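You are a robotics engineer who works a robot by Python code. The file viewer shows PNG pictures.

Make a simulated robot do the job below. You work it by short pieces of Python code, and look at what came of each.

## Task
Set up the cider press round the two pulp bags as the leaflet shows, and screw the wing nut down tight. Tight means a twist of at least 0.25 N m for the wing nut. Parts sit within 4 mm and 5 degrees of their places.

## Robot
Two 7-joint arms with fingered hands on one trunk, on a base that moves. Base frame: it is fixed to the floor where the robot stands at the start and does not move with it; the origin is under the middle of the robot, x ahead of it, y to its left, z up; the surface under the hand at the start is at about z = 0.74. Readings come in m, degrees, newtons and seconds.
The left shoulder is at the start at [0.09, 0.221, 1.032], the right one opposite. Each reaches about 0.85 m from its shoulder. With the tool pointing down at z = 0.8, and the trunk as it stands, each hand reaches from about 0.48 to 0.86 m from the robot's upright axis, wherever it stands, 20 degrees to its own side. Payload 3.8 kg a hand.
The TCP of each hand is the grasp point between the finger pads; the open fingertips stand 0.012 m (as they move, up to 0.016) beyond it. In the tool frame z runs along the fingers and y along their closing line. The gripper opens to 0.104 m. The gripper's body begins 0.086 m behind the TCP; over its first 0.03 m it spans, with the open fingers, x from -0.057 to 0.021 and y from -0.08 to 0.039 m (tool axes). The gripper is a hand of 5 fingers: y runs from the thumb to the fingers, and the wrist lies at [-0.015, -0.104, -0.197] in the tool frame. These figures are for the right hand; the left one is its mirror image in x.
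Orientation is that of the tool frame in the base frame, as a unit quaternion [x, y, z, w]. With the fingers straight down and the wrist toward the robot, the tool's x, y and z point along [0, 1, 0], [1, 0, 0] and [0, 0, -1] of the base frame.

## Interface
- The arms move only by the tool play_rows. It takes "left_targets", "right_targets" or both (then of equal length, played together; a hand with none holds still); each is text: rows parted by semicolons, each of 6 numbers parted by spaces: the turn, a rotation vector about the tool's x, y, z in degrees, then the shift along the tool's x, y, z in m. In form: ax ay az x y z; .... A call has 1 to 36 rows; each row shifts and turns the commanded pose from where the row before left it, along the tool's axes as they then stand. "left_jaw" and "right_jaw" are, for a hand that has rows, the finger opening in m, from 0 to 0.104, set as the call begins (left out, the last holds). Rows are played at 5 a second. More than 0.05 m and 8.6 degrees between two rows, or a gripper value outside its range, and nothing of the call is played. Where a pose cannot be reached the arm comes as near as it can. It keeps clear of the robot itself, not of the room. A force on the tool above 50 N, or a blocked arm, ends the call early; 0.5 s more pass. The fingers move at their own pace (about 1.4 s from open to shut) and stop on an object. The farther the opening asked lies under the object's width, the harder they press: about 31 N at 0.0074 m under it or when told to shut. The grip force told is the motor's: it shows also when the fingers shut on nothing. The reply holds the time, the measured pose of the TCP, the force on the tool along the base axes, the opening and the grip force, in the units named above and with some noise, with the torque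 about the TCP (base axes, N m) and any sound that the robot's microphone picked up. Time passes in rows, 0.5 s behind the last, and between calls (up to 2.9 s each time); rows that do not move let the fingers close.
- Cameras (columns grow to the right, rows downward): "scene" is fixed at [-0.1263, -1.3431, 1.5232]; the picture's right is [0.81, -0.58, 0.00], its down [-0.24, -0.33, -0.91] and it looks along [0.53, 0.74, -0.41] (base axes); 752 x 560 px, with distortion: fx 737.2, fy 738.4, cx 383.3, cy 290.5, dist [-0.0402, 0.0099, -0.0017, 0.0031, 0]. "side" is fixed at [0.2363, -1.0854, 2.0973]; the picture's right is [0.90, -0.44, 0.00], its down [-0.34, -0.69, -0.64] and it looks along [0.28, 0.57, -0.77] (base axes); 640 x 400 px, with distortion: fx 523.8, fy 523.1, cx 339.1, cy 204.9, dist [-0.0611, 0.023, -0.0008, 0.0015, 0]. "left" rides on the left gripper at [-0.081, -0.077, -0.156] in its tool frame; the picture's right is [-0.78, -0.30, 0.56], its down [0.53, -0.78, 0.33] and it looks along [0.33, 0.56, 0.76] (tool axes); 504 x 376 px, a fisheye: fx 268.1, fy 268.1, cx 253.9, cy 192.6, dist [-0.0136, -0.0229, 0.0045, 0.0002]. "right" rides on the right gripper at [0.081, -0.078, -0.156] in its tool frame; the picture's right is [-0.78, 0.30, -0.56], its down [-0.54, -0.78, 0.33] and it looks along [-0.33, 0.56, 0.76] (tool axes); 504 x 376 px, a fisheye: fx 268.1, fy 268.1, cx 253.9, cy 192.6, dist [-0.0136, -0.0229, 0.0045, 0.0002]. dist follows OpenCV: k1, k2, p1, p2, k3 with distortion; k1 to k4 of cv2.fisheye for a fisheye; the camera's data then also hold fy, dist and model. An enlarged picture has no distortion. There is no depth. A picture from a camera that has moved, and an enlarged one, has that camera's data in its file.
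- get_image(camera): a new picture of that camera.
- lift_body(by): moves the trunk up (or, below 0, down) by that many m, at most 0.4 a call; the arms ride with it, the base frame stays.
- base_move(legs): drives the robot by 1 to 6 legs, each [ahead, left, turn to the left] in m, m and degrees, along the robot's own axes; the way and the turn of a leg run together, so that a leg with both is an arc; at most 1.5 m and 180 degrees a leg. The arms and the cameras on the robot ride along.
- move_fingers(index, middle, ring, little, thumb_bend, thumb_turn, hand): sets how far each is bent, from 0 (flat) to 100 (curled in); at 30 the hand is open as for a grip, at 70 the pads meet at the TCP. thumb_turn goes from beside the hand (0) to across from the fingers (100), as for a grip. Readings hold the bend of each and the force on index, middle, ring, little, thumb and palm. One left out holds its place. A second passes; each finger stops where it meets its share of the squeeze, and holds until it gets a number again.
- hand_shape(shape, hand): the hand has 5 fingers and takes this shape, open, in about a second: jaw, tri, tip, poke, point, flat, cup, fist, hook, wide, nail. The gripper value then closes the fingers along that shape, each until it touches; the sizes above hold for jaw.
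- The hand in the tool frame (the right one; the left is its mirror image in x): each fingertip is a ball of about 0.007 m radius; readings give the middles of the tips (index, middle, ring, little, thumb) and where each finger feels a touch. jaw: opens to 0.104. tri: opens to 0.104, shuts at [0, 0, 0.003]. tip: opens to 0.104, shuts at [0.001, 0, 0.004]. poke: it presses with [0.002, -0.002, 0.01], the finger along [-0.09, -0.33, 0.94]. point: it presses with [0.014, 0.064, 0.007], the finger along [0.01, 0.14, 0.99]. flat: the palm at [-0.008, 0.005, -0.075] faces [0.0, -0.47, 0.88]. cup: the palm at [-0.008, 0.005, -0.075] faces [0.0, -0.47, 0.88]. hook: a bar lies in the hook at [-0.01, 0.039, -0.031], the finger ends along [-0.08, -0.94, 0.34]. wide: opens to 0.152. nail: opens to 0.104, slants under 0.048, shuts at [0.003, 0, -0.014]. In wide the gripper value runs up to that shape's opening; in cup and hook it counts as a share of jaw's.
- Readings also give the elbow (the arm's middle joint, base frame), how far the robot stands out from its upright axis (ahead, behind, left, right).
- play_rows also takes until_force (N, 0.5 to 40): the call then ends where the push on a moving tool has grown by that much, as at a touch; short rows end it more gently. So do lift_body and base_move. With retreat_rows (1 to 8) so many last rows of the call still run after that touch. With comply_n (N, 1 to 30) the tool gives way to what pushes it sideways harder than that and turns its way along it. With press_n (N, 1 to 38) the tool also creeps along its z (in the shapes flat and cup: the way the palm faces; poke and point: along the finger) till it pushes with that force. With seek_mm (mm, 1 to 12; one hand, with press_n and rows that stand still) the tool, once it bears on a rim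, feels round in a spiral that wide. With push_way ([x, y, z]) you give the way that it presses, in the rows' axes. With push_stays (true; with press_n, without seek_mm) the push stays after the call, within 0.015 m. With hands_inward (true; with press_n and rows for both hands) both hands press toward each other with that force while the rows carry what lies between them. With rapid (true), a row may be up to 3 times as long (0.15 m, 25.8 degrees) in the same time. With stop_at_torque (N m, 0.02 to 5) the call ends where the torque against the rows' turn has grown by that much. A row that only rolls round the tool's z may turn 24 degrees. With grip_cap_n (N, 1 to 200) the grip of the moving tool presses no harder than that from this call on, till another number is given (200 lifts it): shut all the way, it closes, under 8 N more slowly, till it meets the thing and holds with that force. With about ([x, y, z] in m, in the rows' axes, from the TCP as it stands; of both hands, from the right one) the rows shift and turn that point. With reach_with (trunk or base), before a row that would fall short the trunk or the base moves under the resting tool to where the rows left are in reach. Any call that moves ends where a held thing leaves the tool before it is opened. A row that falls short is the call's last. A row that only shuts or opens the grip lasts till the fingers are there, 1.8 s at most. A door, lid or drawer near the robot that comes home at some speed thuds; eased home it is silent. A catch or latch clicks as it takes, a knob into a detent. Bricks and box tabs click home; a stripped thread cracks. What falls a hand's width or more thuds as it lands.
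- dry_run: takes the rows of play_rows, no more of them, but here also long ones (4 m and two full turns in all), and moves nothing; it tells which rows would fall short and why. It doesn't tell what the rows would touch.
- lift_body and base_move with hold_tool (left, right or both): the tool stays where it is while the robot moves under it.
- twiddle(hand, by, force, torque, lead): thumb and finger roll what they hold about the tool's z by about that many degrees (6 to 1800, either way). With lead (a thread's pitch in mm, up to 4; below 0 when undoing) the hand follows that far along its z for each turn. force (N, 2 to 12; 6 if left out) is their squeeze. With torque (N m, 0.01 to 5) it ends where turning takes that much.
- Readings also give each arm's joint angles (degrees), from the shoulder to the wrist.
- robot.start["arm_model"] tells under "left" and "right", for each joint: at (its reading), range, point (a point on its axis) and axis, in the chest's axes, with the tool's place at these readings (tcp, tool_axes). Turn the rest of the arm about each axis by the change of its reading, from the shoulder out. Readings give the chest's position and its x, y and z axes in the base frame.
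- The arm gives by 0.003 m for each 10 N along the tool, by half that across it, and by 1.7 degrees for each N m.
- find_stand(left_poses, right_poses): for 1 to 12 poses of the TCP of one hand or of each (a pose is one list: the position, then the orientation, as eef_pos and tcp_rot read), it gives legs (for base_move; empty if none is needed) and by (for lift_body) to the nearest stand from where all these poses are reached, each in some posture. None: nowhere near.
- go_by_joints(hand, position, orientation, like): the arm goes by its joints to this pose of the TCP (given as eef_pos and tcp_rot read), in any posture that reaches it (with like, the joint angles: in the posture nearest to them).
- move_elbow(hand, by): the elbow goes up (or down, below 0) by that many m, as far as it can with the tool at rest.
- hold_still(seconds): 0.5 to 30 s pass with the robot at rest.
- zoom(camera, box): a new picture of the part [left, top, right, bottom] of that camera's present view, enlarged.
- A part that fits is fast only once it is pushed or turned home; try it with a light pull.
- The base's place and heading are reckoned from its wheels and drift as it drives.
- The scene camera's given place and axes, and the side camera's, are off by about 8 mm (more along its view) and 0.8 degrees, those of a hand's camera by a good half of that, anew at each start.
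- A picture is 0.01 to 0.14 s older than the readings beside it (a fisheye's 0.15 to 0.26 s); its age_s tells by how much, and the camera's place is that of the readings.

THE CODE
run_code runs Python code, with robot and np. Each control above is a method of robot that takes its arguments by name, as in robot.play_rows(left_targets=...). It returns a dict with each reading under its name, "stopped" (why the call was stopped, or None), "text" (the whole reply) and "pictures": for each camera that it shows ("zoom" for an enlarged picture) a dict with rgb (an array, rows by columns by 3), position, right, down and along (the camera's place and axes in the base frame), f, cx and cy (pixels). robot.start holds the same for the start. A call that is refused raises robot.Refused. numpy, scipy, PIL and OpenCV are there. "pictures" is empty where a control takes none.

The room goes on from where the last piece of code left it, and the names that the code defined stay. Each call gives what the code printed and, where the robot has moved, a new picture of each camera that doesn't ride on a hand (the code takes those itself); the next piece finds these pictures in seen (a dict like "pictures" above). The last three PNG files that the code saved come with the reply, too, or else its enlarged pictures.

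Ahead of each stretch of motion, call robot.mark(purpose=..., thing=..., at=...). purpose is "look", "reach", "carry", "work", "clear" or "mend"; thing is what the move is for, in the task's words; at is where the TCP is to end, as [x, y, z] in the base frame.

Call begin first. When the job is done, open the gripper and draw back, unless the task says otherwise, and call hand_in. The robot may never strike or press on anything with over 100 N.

Request:
begin()

```text
The code runs in /workdir/runs/start0.
time_s: 0.0
left_eef_pos: [0.4649, 0.1816, 1.1686]
left_tcp_rot: [0.707, 0.707, -0.001, 0.0]
left_contact_force: [0.9, 0.9, 1.1]
left_moment: [-0.03, 0.01, 0.02]
left_gripper_width: 0.1038
left_grip_force: 0.0
left_shape: jaw
left_bend: [30.0, 30.0, 30.0, 30.0, 30.0, 97.0]
left_finger forces: [0.0, 0.0, 0.0, 0.1, 0.1, 0.0]
left_fingertips: [[-0.0062, 0.0577, 0.0028], [0.0105, 0.0588, 0.0045], [0.0282, 0.0602, -0.0006], [0.0436, 0.0575, -0.019], [-0.0003, -0.059, 0.0028]]
left_joint angles: [130.2, 47.0, -56.4, 103.9, 86.5, -115.2, 53.4]
left_elbow: [0.2822, 0.4182, 1.1347]
right_eef_pos: [0.5499, -0.209, 1.1483]
right_tcp_rot: [0.707, 0.707, -0.001, -0.001]
right_contact_force: [-0.4, 0.3, 0.8]
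right_moment: [0.01, 0.01, 0.02]
right_gripper_width: 0.1037
right_grip_force: 0.1
right_shape: jaw
right_bend: [30.0, 30.0, 30.0, 30.0, 30.0, 97.0]
right_finger forces: [0.0, 0.0, 0.0, 0.0, 0.0, 0.0]
right_fingertips: [[0.0061, 0.0581, 0.0025], [-0.0108, 0.0587, 0.0047], [-0.0284, 0.0586, 0.0006], [-0.0429, 0.0567, -0.0191], [0.0004, -0.0584, 0.0016]]
right_joint angles: [116.7, 40.5, -46.8, 92.1, -111.0, 114.3, -140.7]
right_elbow: [0.3173, -0.3926, 1.0949]
trunk travel left (down, up): [-0.125, 0.331]
robot x, y, heading: [0.0007, 0.0, -0.1]
stands out: [0.626, 0.316, 0.496, 0.475]
chest position: [0.0526, -0.0015, 1.0434]
chest axes: [[0.9592, 0.0, -0.2826], [0.0, 1.0, 0.0], [0.2826, 0.0, 0.9592]]
at 0 s; pictures: scene, side
```

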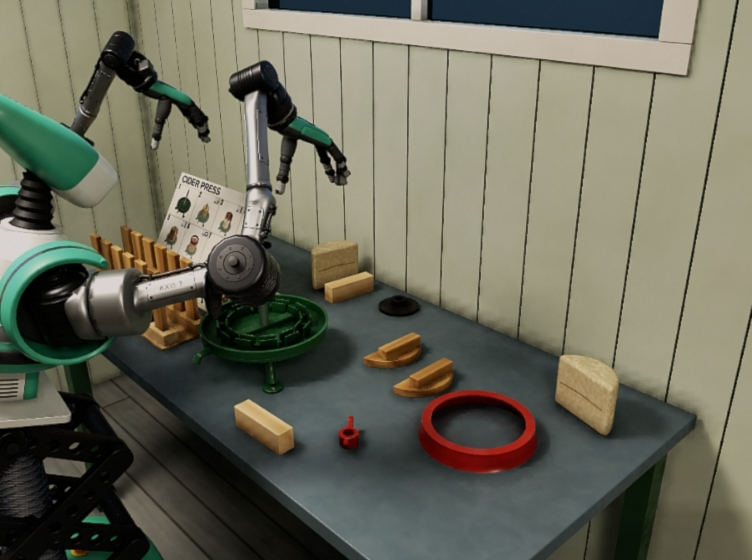

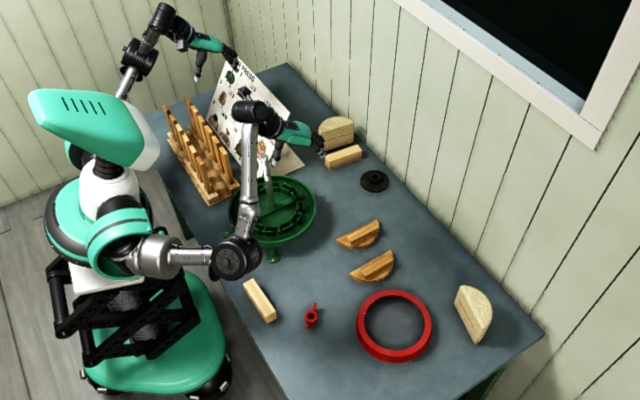

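```python
import numpy as np, cv2
from PIL import Image
print(robot.start.keys())
print(robot.start['arm_model'])
def save(p,name):
    Image.fromarray(p['rgb']).save(name)
r=robot.get_image(camera='left'); L0=r['pictures']['left']; save(L0,'l0.png')
print({k:v for k,v in L0.items() if k!='rgb'})
r=robot.get_image(camera='right'); R0=r['pictures']['right']; save(R0,'r0.png')
print({k:v for k,v in R0.items() if k!='rgb'})
r=robot.zoom(camera='scene',box=[150,165,270,285]); save(r['pictures']['zoom'],'z0.png')
print({k:v for k,v in r['pictures']['zoom'].items() if k!='rgb'}, r['pictures']['zoom']['rgb'].shape)
```

```text
dict_keys(['stopped', 'text', 'time_s', 'left_eef_pos', 'left_tcp_rot', 'left_contact_force', 'left_moment', 'left_gripper_width', 'left_grip_force', 'left_shape', 'left_bend', 'left_finger forces', 'left_fingertips', 'left_joint angles', 'left_elbow', 'right_eef_pos', 'right_tcp_rot', 'right_contact_force', 'right_moment', 'right_gripper_width', 'right_grip_force', 'right_shape', 'right_bend', 'right_finger forces', 'right_fingertips', 'right_joint angles', 'right_elbow', 'trunk travel left (down, up)', 'robot x, y, heading', 'stands out', 'chest position', 'chest axes', 'pictures', 'arm_model'])
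{'left': {'at': [130.18, 46.99, -56.4, 103.85, 86.47, -115.17, 53.42], 'range': [[-66.0, 170.0], [-23.0, 147.0], [-147.0, 147.0], [2.0, 144.0], [-164.0, 164.0], [-115.0, 115.0], [-172.0, 172.0]], 'point': [[0.0396, 0.1521, 0.0002], [0.0396, 0.2211, 0.0002], [0.0852, 0.2852, 0.0388], [0.1949, 0.4178, 0.1529], [0.2086, 0.3585, 0.2434], [0.2042, 0.1964, 0.3965], [0.2483, 0.1965, 0.3637]], 'axis': [[0.0, -1.0, 0.0], [-0.6454, 0.0, 0.7638], [-0.521, -0.7312, -0.4403], [0.8467, -0.3775, -0.375], [0.0198, 0.7267, -0.6867], [-0.4786, -0.5961, -0.6447], [-0.8029, -0.0001, 0.5961]], 'slides': [False, False, False, False, False, False, False], 'tcp': [0.3601, 0.1815, 0.2368], 'tool_axes': [[-0.0002, 1.0, -0.0001], [0.9593, 0.0002, 0.2825], [0.2825, -0.0001, -0.9593]]}, 'right': {'at': [116.67, 40.5, -46.76, 92.07, -111.0, 114.3, -140.72], 'range': [[-66.0, 170.0], [-23.0, 147.0], [-147.0, 147.0], [2.0, 144.0], [-164.0, 164.0], [-115.0, 115.0], [-172.0, 172.0]], 'point': [[0.0396, -0.1521, 0.0002], [0.0396, -0.2211, 0.0002], [0.0991, -0.278, 0.0301], [0.2414, -0.3944, 0.1243], [0.2711, -0.3524, 0.2204], [0.2913, -0.2237, 0.4015], [0.3354, -0.2237, 0.3687]], 'axis': [[0.0, -1.0, 0.0], [0.4491, 0.0, -0.8935], [0.6794, -0.6494, 0.3415], [-0.7247, -0.5209, 0.4511], [0.0904, 0.5771, 0.8117], [-0.378, 0.7739, -0.5081], [0.8025, 0.0003, -0.5966]], 'slides': [False, False, False, False, False, False, False], 'tcp': [0.4471, -0.2086, 0.2417], 'tool_axes': [[-0.0004, 1.0, -0.0001], [0.9594, 0.0004, 0.2819], [0.2819, 0.0001, -0.9594]]}}
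{'position': array([0.3886, 0.1001, 1.3232]), 'right': array([-0.2941, -0.776 , -0.5579]), 'down': array([-0.7779,  0.5335, -0.3321]), 'along': array([ 0.5553,  0.3364, -0.7606]), 'f': 268.1, 'cx': 253.9, 'cy': 192.6, 'fy': 268.1, 'dist': array([-0.0136, -0.0229,  0.0045,  0.0002]), 'model': 'fisheye', 'age_s': 0.222}
{'position': array([ 0.472 , -0.1275,  1.3045]), 'right': array([ 0.2973, -0.7752,  0.5573]), 'down': array([-0.7772, -0.5356, -0.3305]), 'along': array([ 0.5546, -0.3348, -0.7617]), 'f': 268.1, 'cx': 253.9, 'cy': 192.6, 'fy': 268.1, 'dist': array([-0.0136, -0.0229,  0.0045,  0.0002]), 'model': 'fisheye', 'age_s': 0.192}
{'position': array([-0.1263, -1.3431,  1.5232]), 'right': array([ 0.8132, -0.582 ,  0.    ]), 'down': array([-0.2395, -0.3347, -0.9114]), 'along': array([ 0.5305,  0.7411, -0.4115]), 'f': 3428.8, 'cx': 1186.7, 'cy': 585.6, 'age_s': 0.083} (561, 752, 3)
at 0 s; pictures: l0.png, r0.png, z0.png
```

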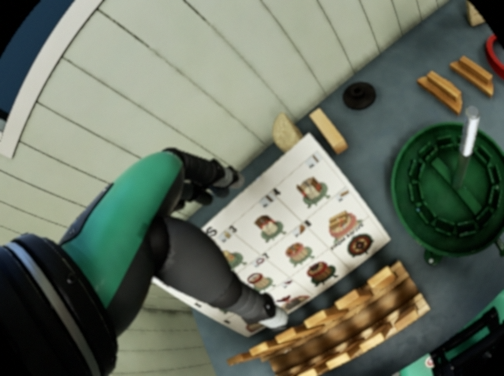

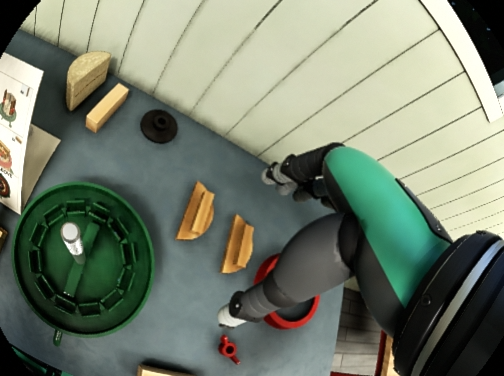

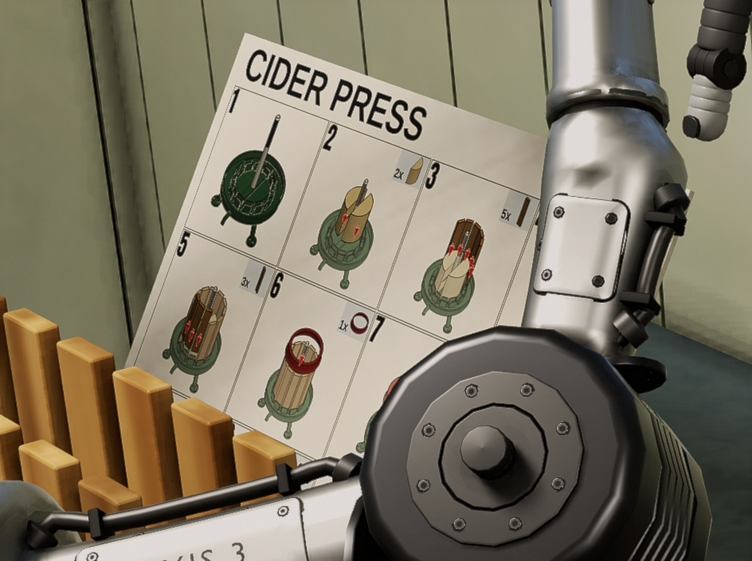

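```python
def zoom(cam,box,name=None):
    r=robot.zoom(camera=cam,box=box); p=r['pictures']['zoom']
    if name: save(p,name)
    return p
a=zoom('left',[200,130,400,340],'z0.png')
b=zoom('left',[275,160,385,270],'z1.png')
c=zoom('side',[195,50,315,190],'z2.png')
```

```text
at 0 s; pictures: z0.png, z1.png, z2.png
```

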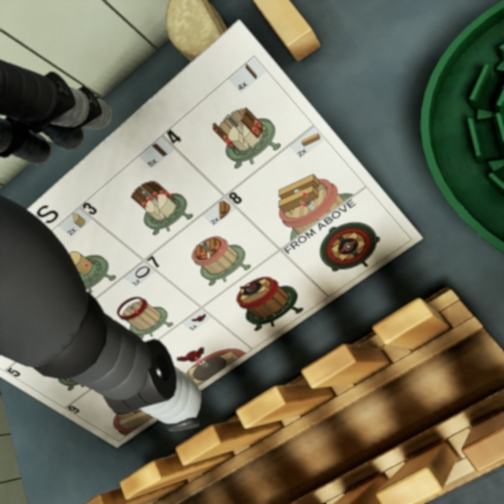

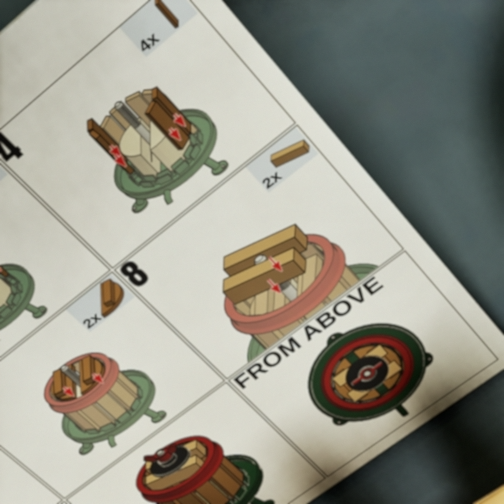

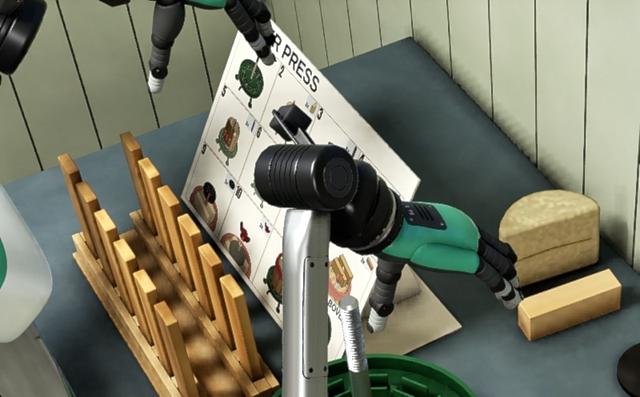

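```python
a=zoom('scene',[180,180,245,245],'z0.png')
b=zoom('scene',[160,215,225,280],'z1.png')
c=zoom('left',[245,225,335,315],'z2.png')
```

```text
at 0 s; pictures: z0.png, z1.png, z2.png
```

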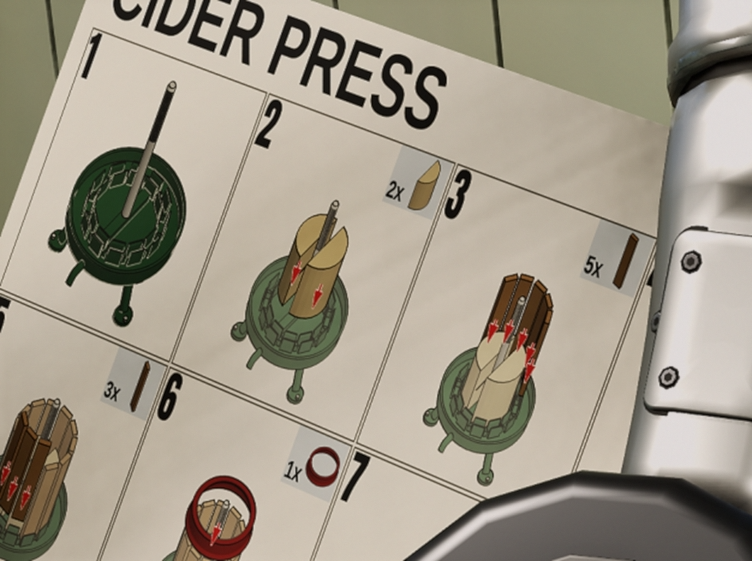

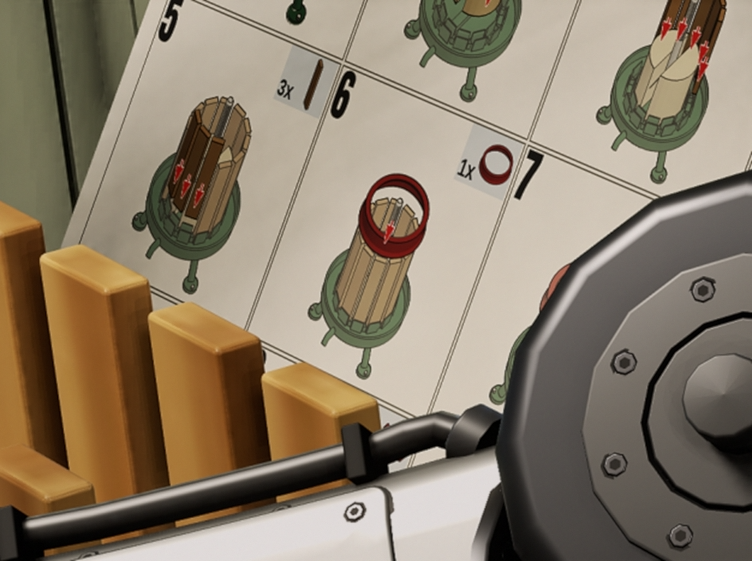

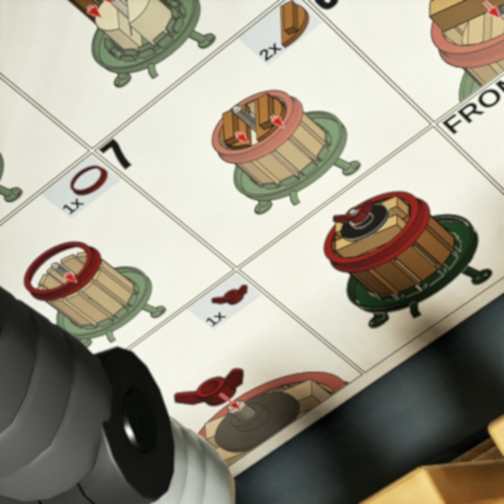

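```python
a=zoom('left',[315,195,380,260],'z0.png')
b=zoom('right',[0,170,170,350],'z1.png')
c=zoom('side',[200,105,270,175],'z2.png')
```

```text
at 0 s; pictures: z0.png, z1.png, z2.png
```

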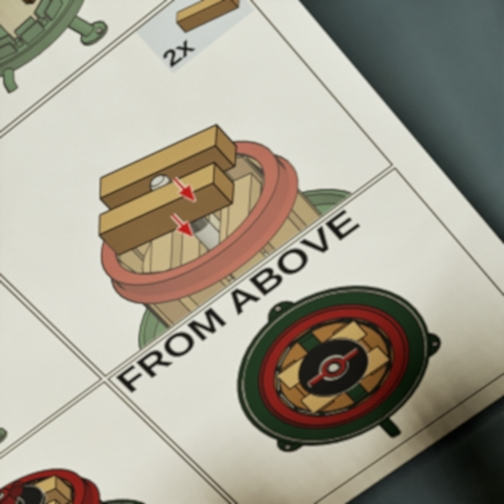

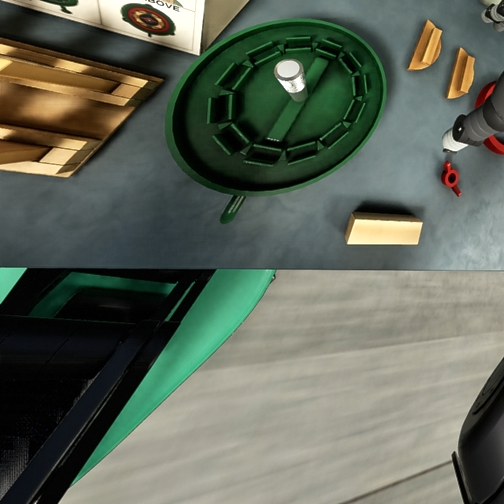

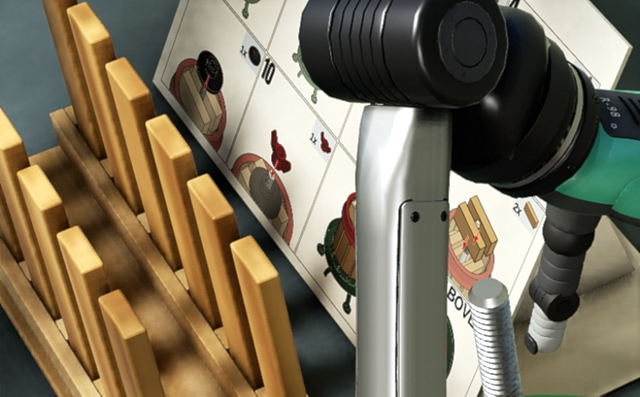

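```python
open('tk.py','w').write('''
import numpy as np, cv2
from PIL import Image, ImageDraw
from scipy.spatial.transform import Rotation as Rot
def Rcam(p):
    R=np.array([p['right'],p['down'],p['along']],float)
    U,S,Vt=np.linalg.svd(R); return U@Vt
def proj(p,X):
    X=np.atleast_2d(np.asarray(X,float))
    C=(X-np.array(p['position']))@Rcam(p).T
    fx=p['f']; fy=p.get('fy',fx)
    x=C[:,0]/C[:,2]; y=C[:,1]/C[:,2]
    if p.get('model')=='fisheye':
        r=np.hypot(C[:,0],C[:,1]); th=np.arctan2(r,C[:,2]); k=p['dist']
        td=th*(1+k[0]*th**2+k[1]*th**4+k[2]*th**6+k[3]*th**8)
        s=td/np.maximum(r,1e-12); x=C[:,0]*s; y=C[:,1]*s
    elif p.get('dist') is not None and len(p['dist'])==5:
        k1,k2,p1,p2,k3=p['dist']; r2=x*x+y*y; d=1+k1*r2+k2*r2**2+k3*r2**3
        x,y=x*d+2*p1*x*y+p2*(r2+2*x*x), y*d+p1*(r2+2*y*y)+2*p2*x*y
    return np.stack([fx*x+p['cx'],fy*y+p['cy']],1)
def ray(p,uv):
    fx=p['f']; fy=p.get('fy',fx)
    K=np.array([[fx,0,p['cx']],[0,fy,p['cy']],[0,0,1.]])
    pt=np.array(uv,float).reshape(1,1,2)
    if p.get('model')=='fisheye':
        xd=(uv[0]-p['cx'])/fx; yd=(uv[1]-p['cy'])/fy; td=np.hypot(xd,yd); th=td; k=p['dist']
        for i in range(30): th=td/(1+k[0]*th**2+k[1]*th**4+k[2]*th**6+k[3]*th**8)
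        d=np.array([np.sin(th)*xd/max(td,1e-12),np.sin(th)*yd/max(td,1e-12),np.cos(th)])
    else:
        dist=np.array(p['dist'],float) if p.get('dist') is not None else np.zeros(5)
        n=cv2.undistortPoints(pt,K,dist).ravel(); d=np.array([n[0],n[1],1.])
    d=Rcam(p).T@d; return np.array(p['position'],float), d/np.linalg.norm(d)
def onz(p,uv,z):
    o,d=ray(p,uv); return o+d*(z-o[2])/d[2]
def tri(obs):
    A=np.zeros((3,3)); b=np.zeros(3); rs=[]
    for p,uv in obs:
        o,d=ray(p,uv); M=np.eye(3)-np.outer(d,d); A+=M; b+=M@o; rs.append((o,M))
    X=np.linalg.solve(A,b); return X,[round(float(np.linalg.norm(M@(X-o))),4) for o,M in rs]
def ortho(p,z,x0,x1,y0,y1,res=0.0005,grid=0.02):
    xs=np.arange(x1,x0,-res); ys=np.arange(y1,y0,-res)
    Y,X=np.meshgrid(ys,xs)
    uv=proj(p,np.stack([X.ravel(),Y.ravel(),np.full(X.size,z)],1)).astype(np.float32)
    im=cv2.remap(p['rgb'],uv[:,0].reshape(X.shape),uv[:,1].reshape(X.shape),cv2.INTER_CUBIC)
    if grid:
        ov=im.copy()
        for x in np.arange(np.ceil(x0/grid)*grid,x1,grid):
            r=int(round((x1-x)/res)); cv2.line(ov,(0,r),(im.shape[1],r),(255,255,0),1)
        for y in np.arange(np.ceil(y0/grid)*grid,y1,grid):
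            c=int(round((y1-y)/res)); cv2.line(ov,(c,0),(c,im.shape[0]),(255,255,0),1)
        im=cv2.addWeighted(im,0.8,ov,0.2,0)
        for x in np.arange(np.ceil(x0/grid)*grid,x1,grid):
            cv2.putText(im,'%.2f'%x,(0,int(round((x1-x)/res))),0,0.35,(255,255,0),1)
        for y in np.arange(np.ceil(y0/grid)*grid,y1,grid):
            cv2.putText(im,'%.2f'%y,(int(round((y1-y)/res)),10),0,0.35,(255,255,0),1)
    return im
def sv(im,name):
    if isinstance(im,dict): im=im['rgb']
    Image.fromarray(im).save(name)
def gam(im,g=0.6):
    return (255*(im/255.)**g).astype(np.uint8)
''')
exec(open('tk.py').read())
S0=robot.start['pictures']['scene']; D0=robot.start['pictures']['side']
zs_base=zoom('scene',[185,275,345,400]); sv(gam(zs_base['rgb']),'z0.png')
zd_base=zoom('side',[215,150,335,270]); sv(gam(zd_base['rgb']),'z1.png')
zr_base=zoom('right',[25,195,135,315]); sv(gam(zr_base['rgb']),'z2.png')
```

```text
at 0 s; pictures: z0.png, z1.png, z2.png
```

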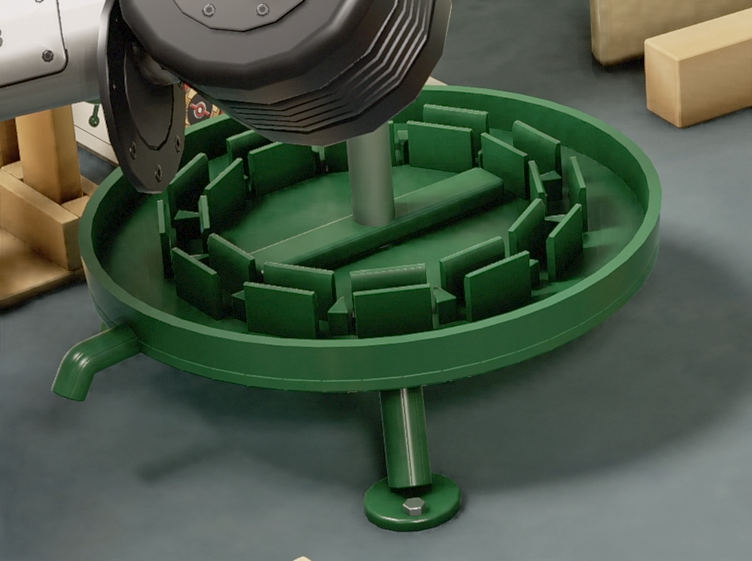

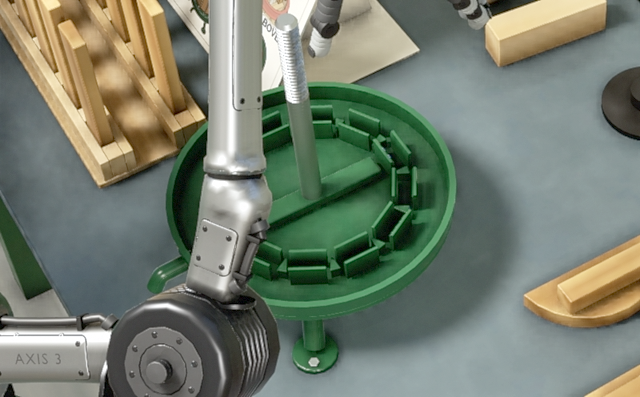

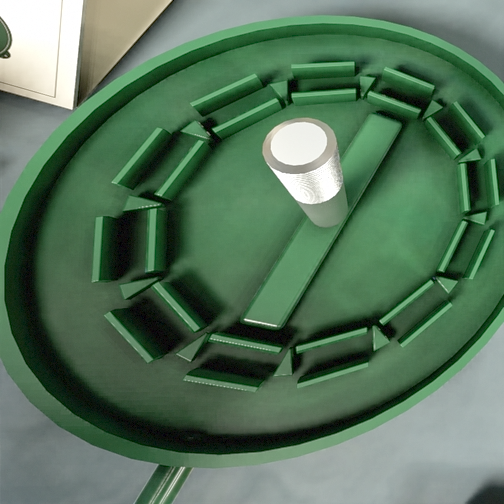

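```python
zs_rack=zoom('scene',[70,215,230,355]); sv(zs_rack,'z0.png')
zd_rack=zoom('side',[150,90,260,210]); sv(zd_rack,'z1.png')
zl_rack=zoom('left',[290,240,440,376]); sv(zl_rack,'z2.png')
```

```text
at 0 s; pictures: z0.png, z1.png, z2.png
```

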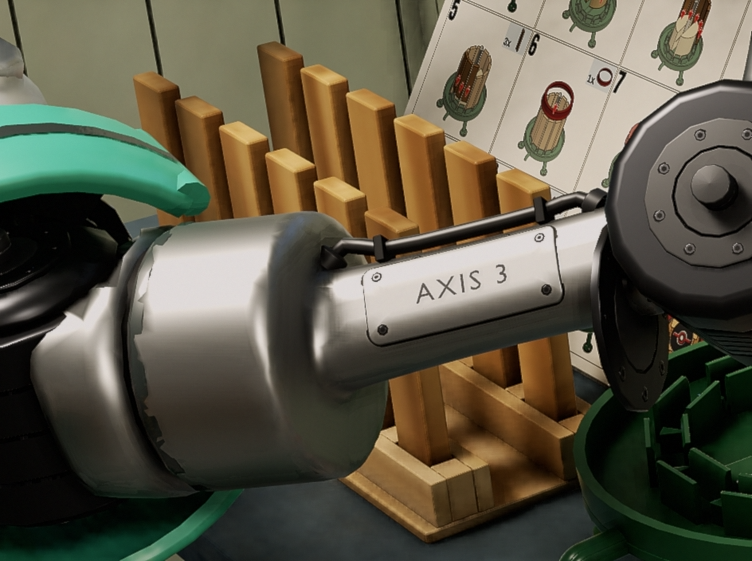

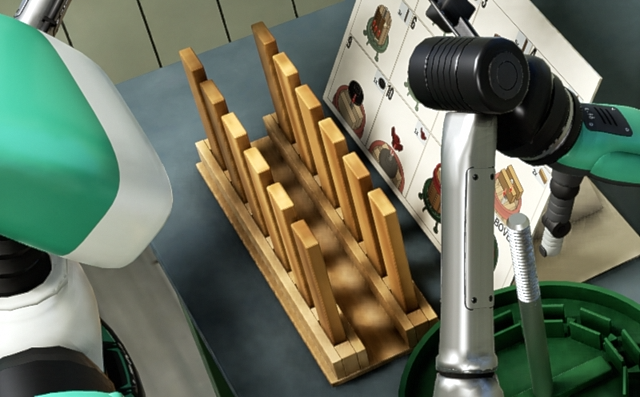

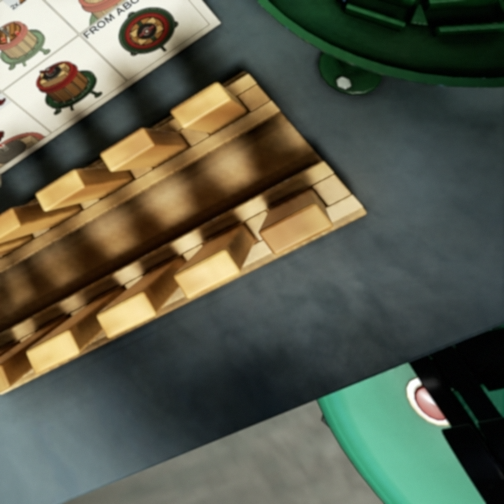

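```python
zs_far=zoom('scene',[300,230,430,325]); sv(zs_far,'z0.png')
zd_far=zoom('side',[305,110,400,200]); sv(zd_far,'z1.png')
zr_far=zoom('right',[55,40,185,160]); sv(zr_far,'z2.png')
```

```text
at 0 s; pictures: z0.png, z1.png, z2.png
```

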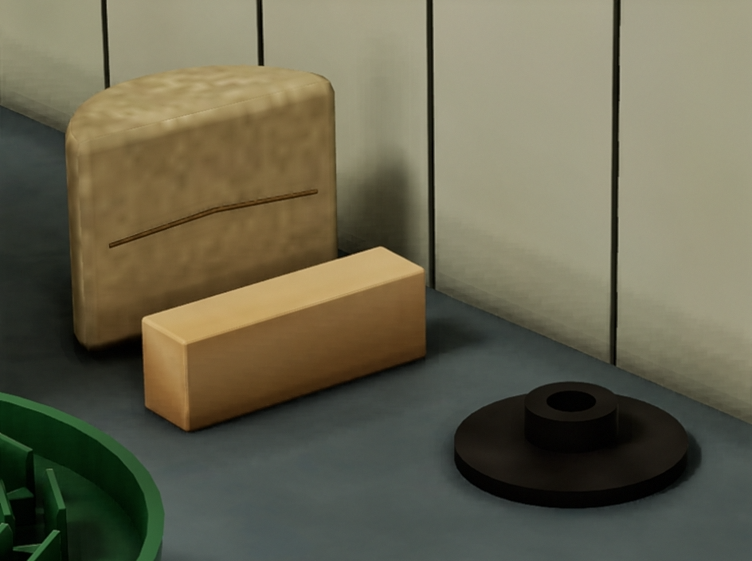

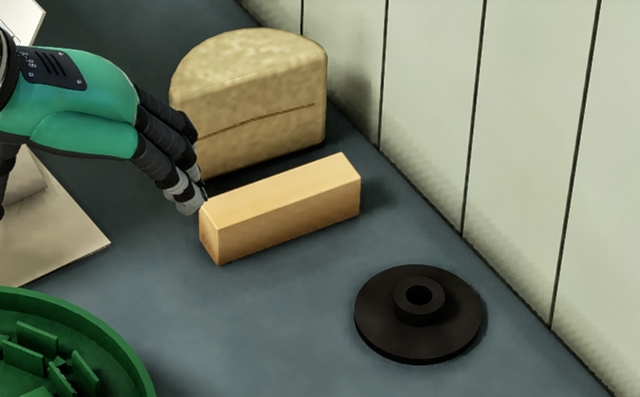

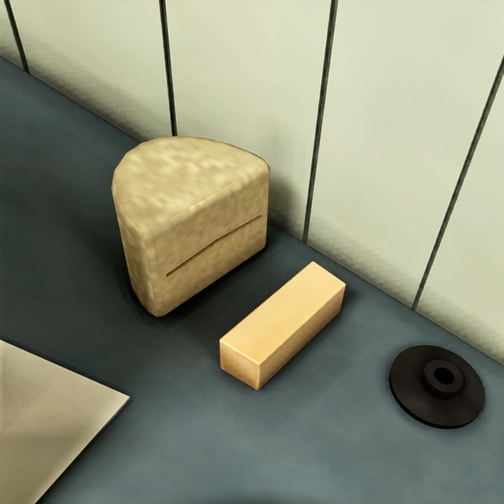

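```python
zs_pl=zoom('scene',[350,320,470,405]); sv(zs_pl,'z0.png')
zd_pl=zoom('side',[325,210,415,290]); sv(zd_pl,'z1.png')
zr_pl=zoom('right',[165,175,270,280]); sv(zr_pl,'z2.png')
```

```text
at 0 s; pictures: z0.png, z1.png, z2.png
```

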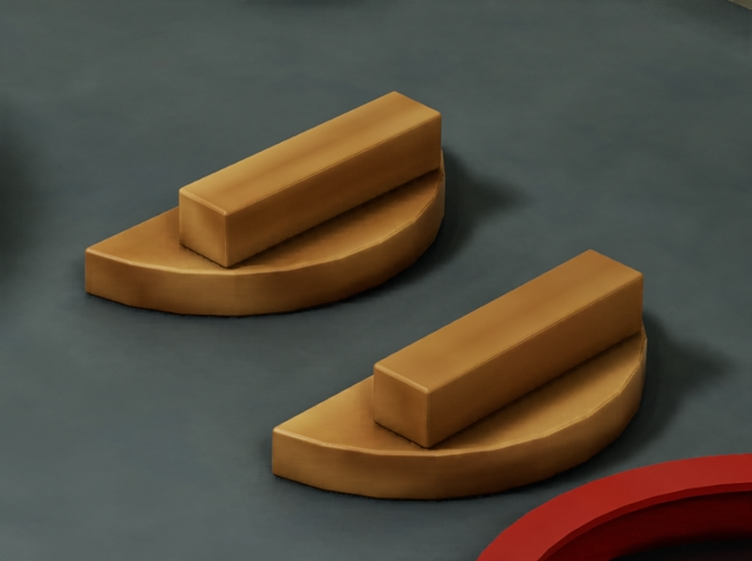

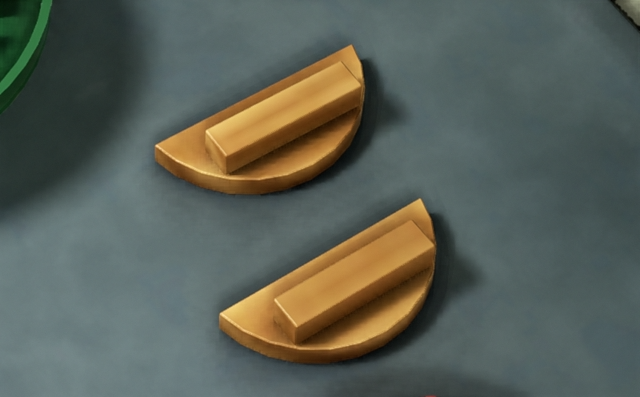

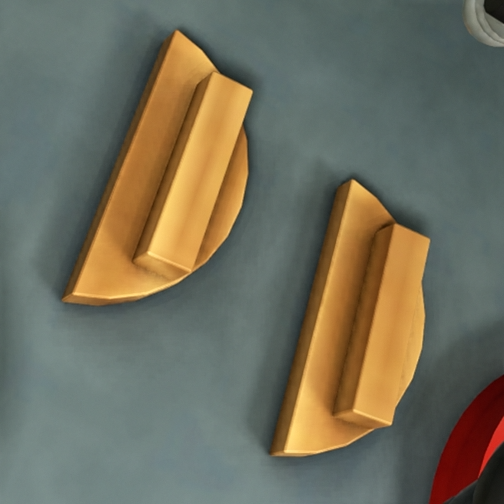

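```python
zs_hp=zoom('scene',[410,380,550,480]); sv(zs_hp,'z0.png')
zs_bag=zoom('scene',[535,345,645,445]); sv(zs_bag,'z1.png')
zd_hp=zoom('side',[345,275,505,370]); sv(zd_hp,'z2.png')
```

```text
at 0 s; pictures: z0.png, z1.png, z2.png
```

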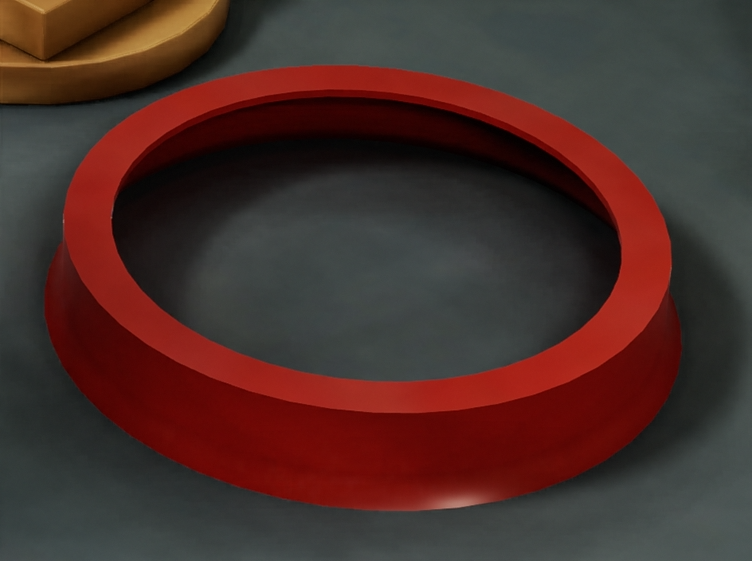

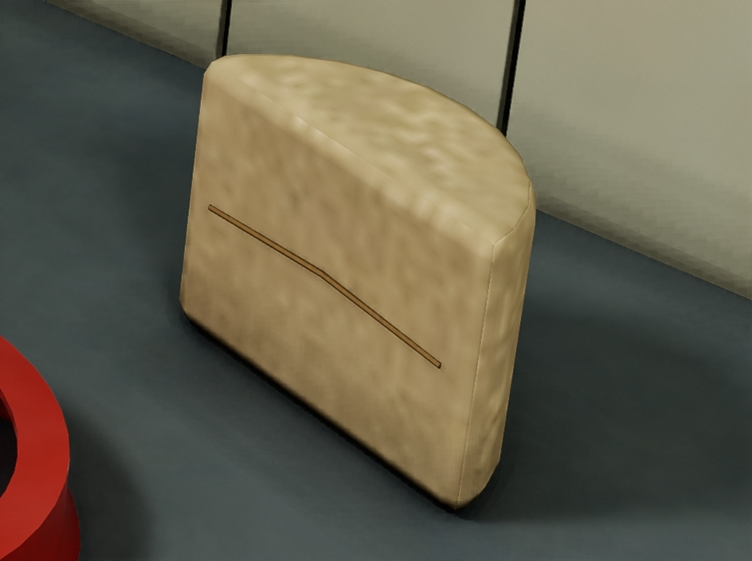

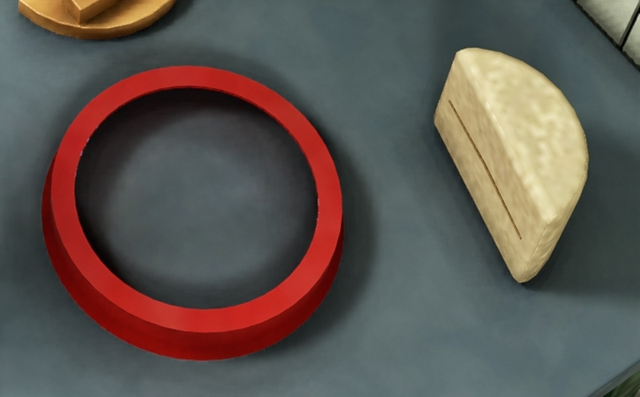

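```python
zs_nut=zoom('scene',[225,385,375,465]); sv(zs_nut,'z0.png')
zd_nut=zoom('side',[235,270,335,335]); sv(zd_nut,'z1.png')
zr_nut=zoom('right',[195,300,265,370]); sv(zr_nut,'z2.png')
```

```text
at 0 s; pictures: z0.png, z1.png, z2.png
```

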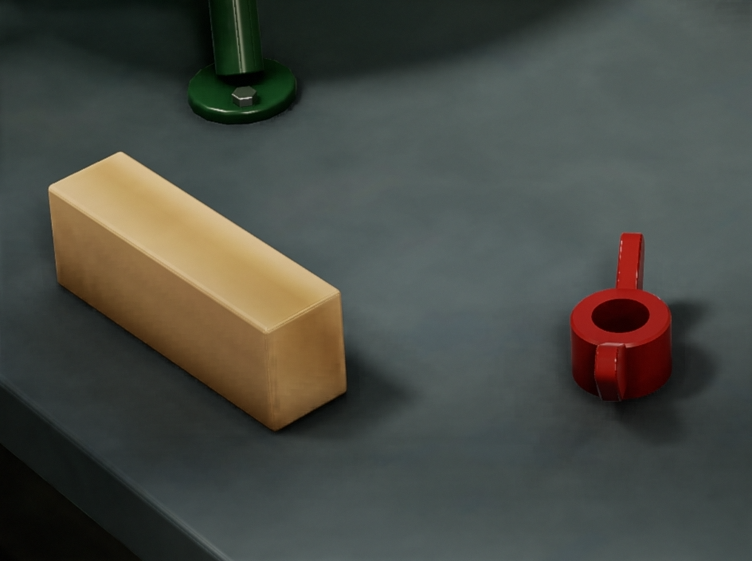

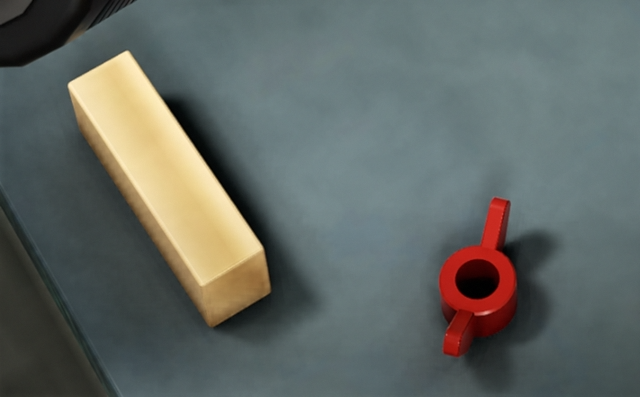

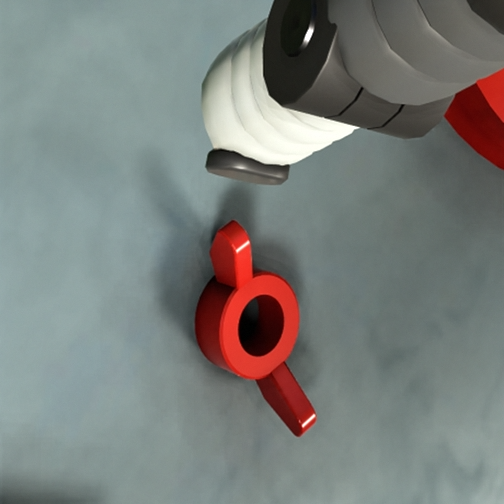

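```python
zl_far=zoom('left',[265,70,385,190]); sv(zl_far,'z0.png')
zl_base=zoom('left',[384,95,504,265]); sv(gam(zl_base['rgb']),'z1.png')
zl_pl=zoom('left',[410,45,504,125]); sv(zl_pl,'z2.png')
```

```text
at 0 s; pictures: z0.png, z1.png, z2.png
```

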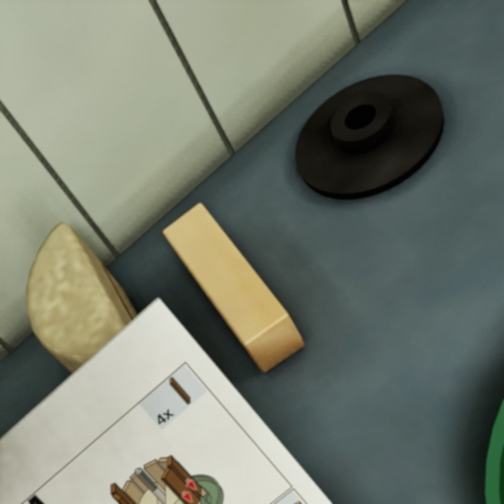

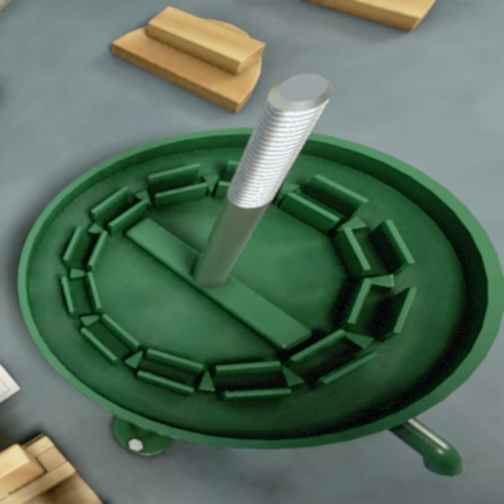

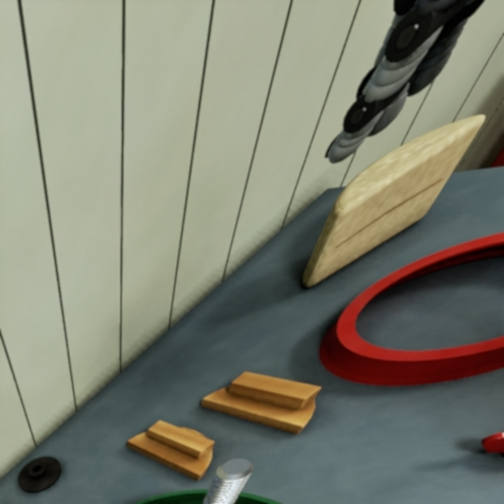

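```python
def pose(r,h):
    return np.array(r[h+'_eef_pos'],float), Rot.from_quat(r[h+'_tcp_rot']).as_matrix()
def tips(r,h):
    p,R=pose(r,h); return p+np.array(r[h+'_fingertips'])@R.T
def mark(p,X,name=None,col=(0,255,255),rad=3,im=None):
    if im is None: im=p['rgb'].copy()
    for u in proj(p,X):
        cv2.circle(im,(int(round(u[0]*16)),int(round(u[1]*16))),rad*16,col,1,cv2.LINE_AA,4)
    if name: sv(im,name)
    return im
st=robot.start
zs_rh=zoom('scene',[255,100,375,200]); mark(zs_rh,tips(st,'right'),'z0.png',rad=8)
zs_lh=zoom('scene',[125,70,235,160]); mark(zs_lh,tips(st,'left'),'z1.png',rad=8)
zd_rh=zoom('side',[255,110,345,180]); mark(zd_rh,tips(st,'right'),'z2.png',rad=8)
```

```text
at 0 s; pictures: z0.png, z1.png, z2.png
```

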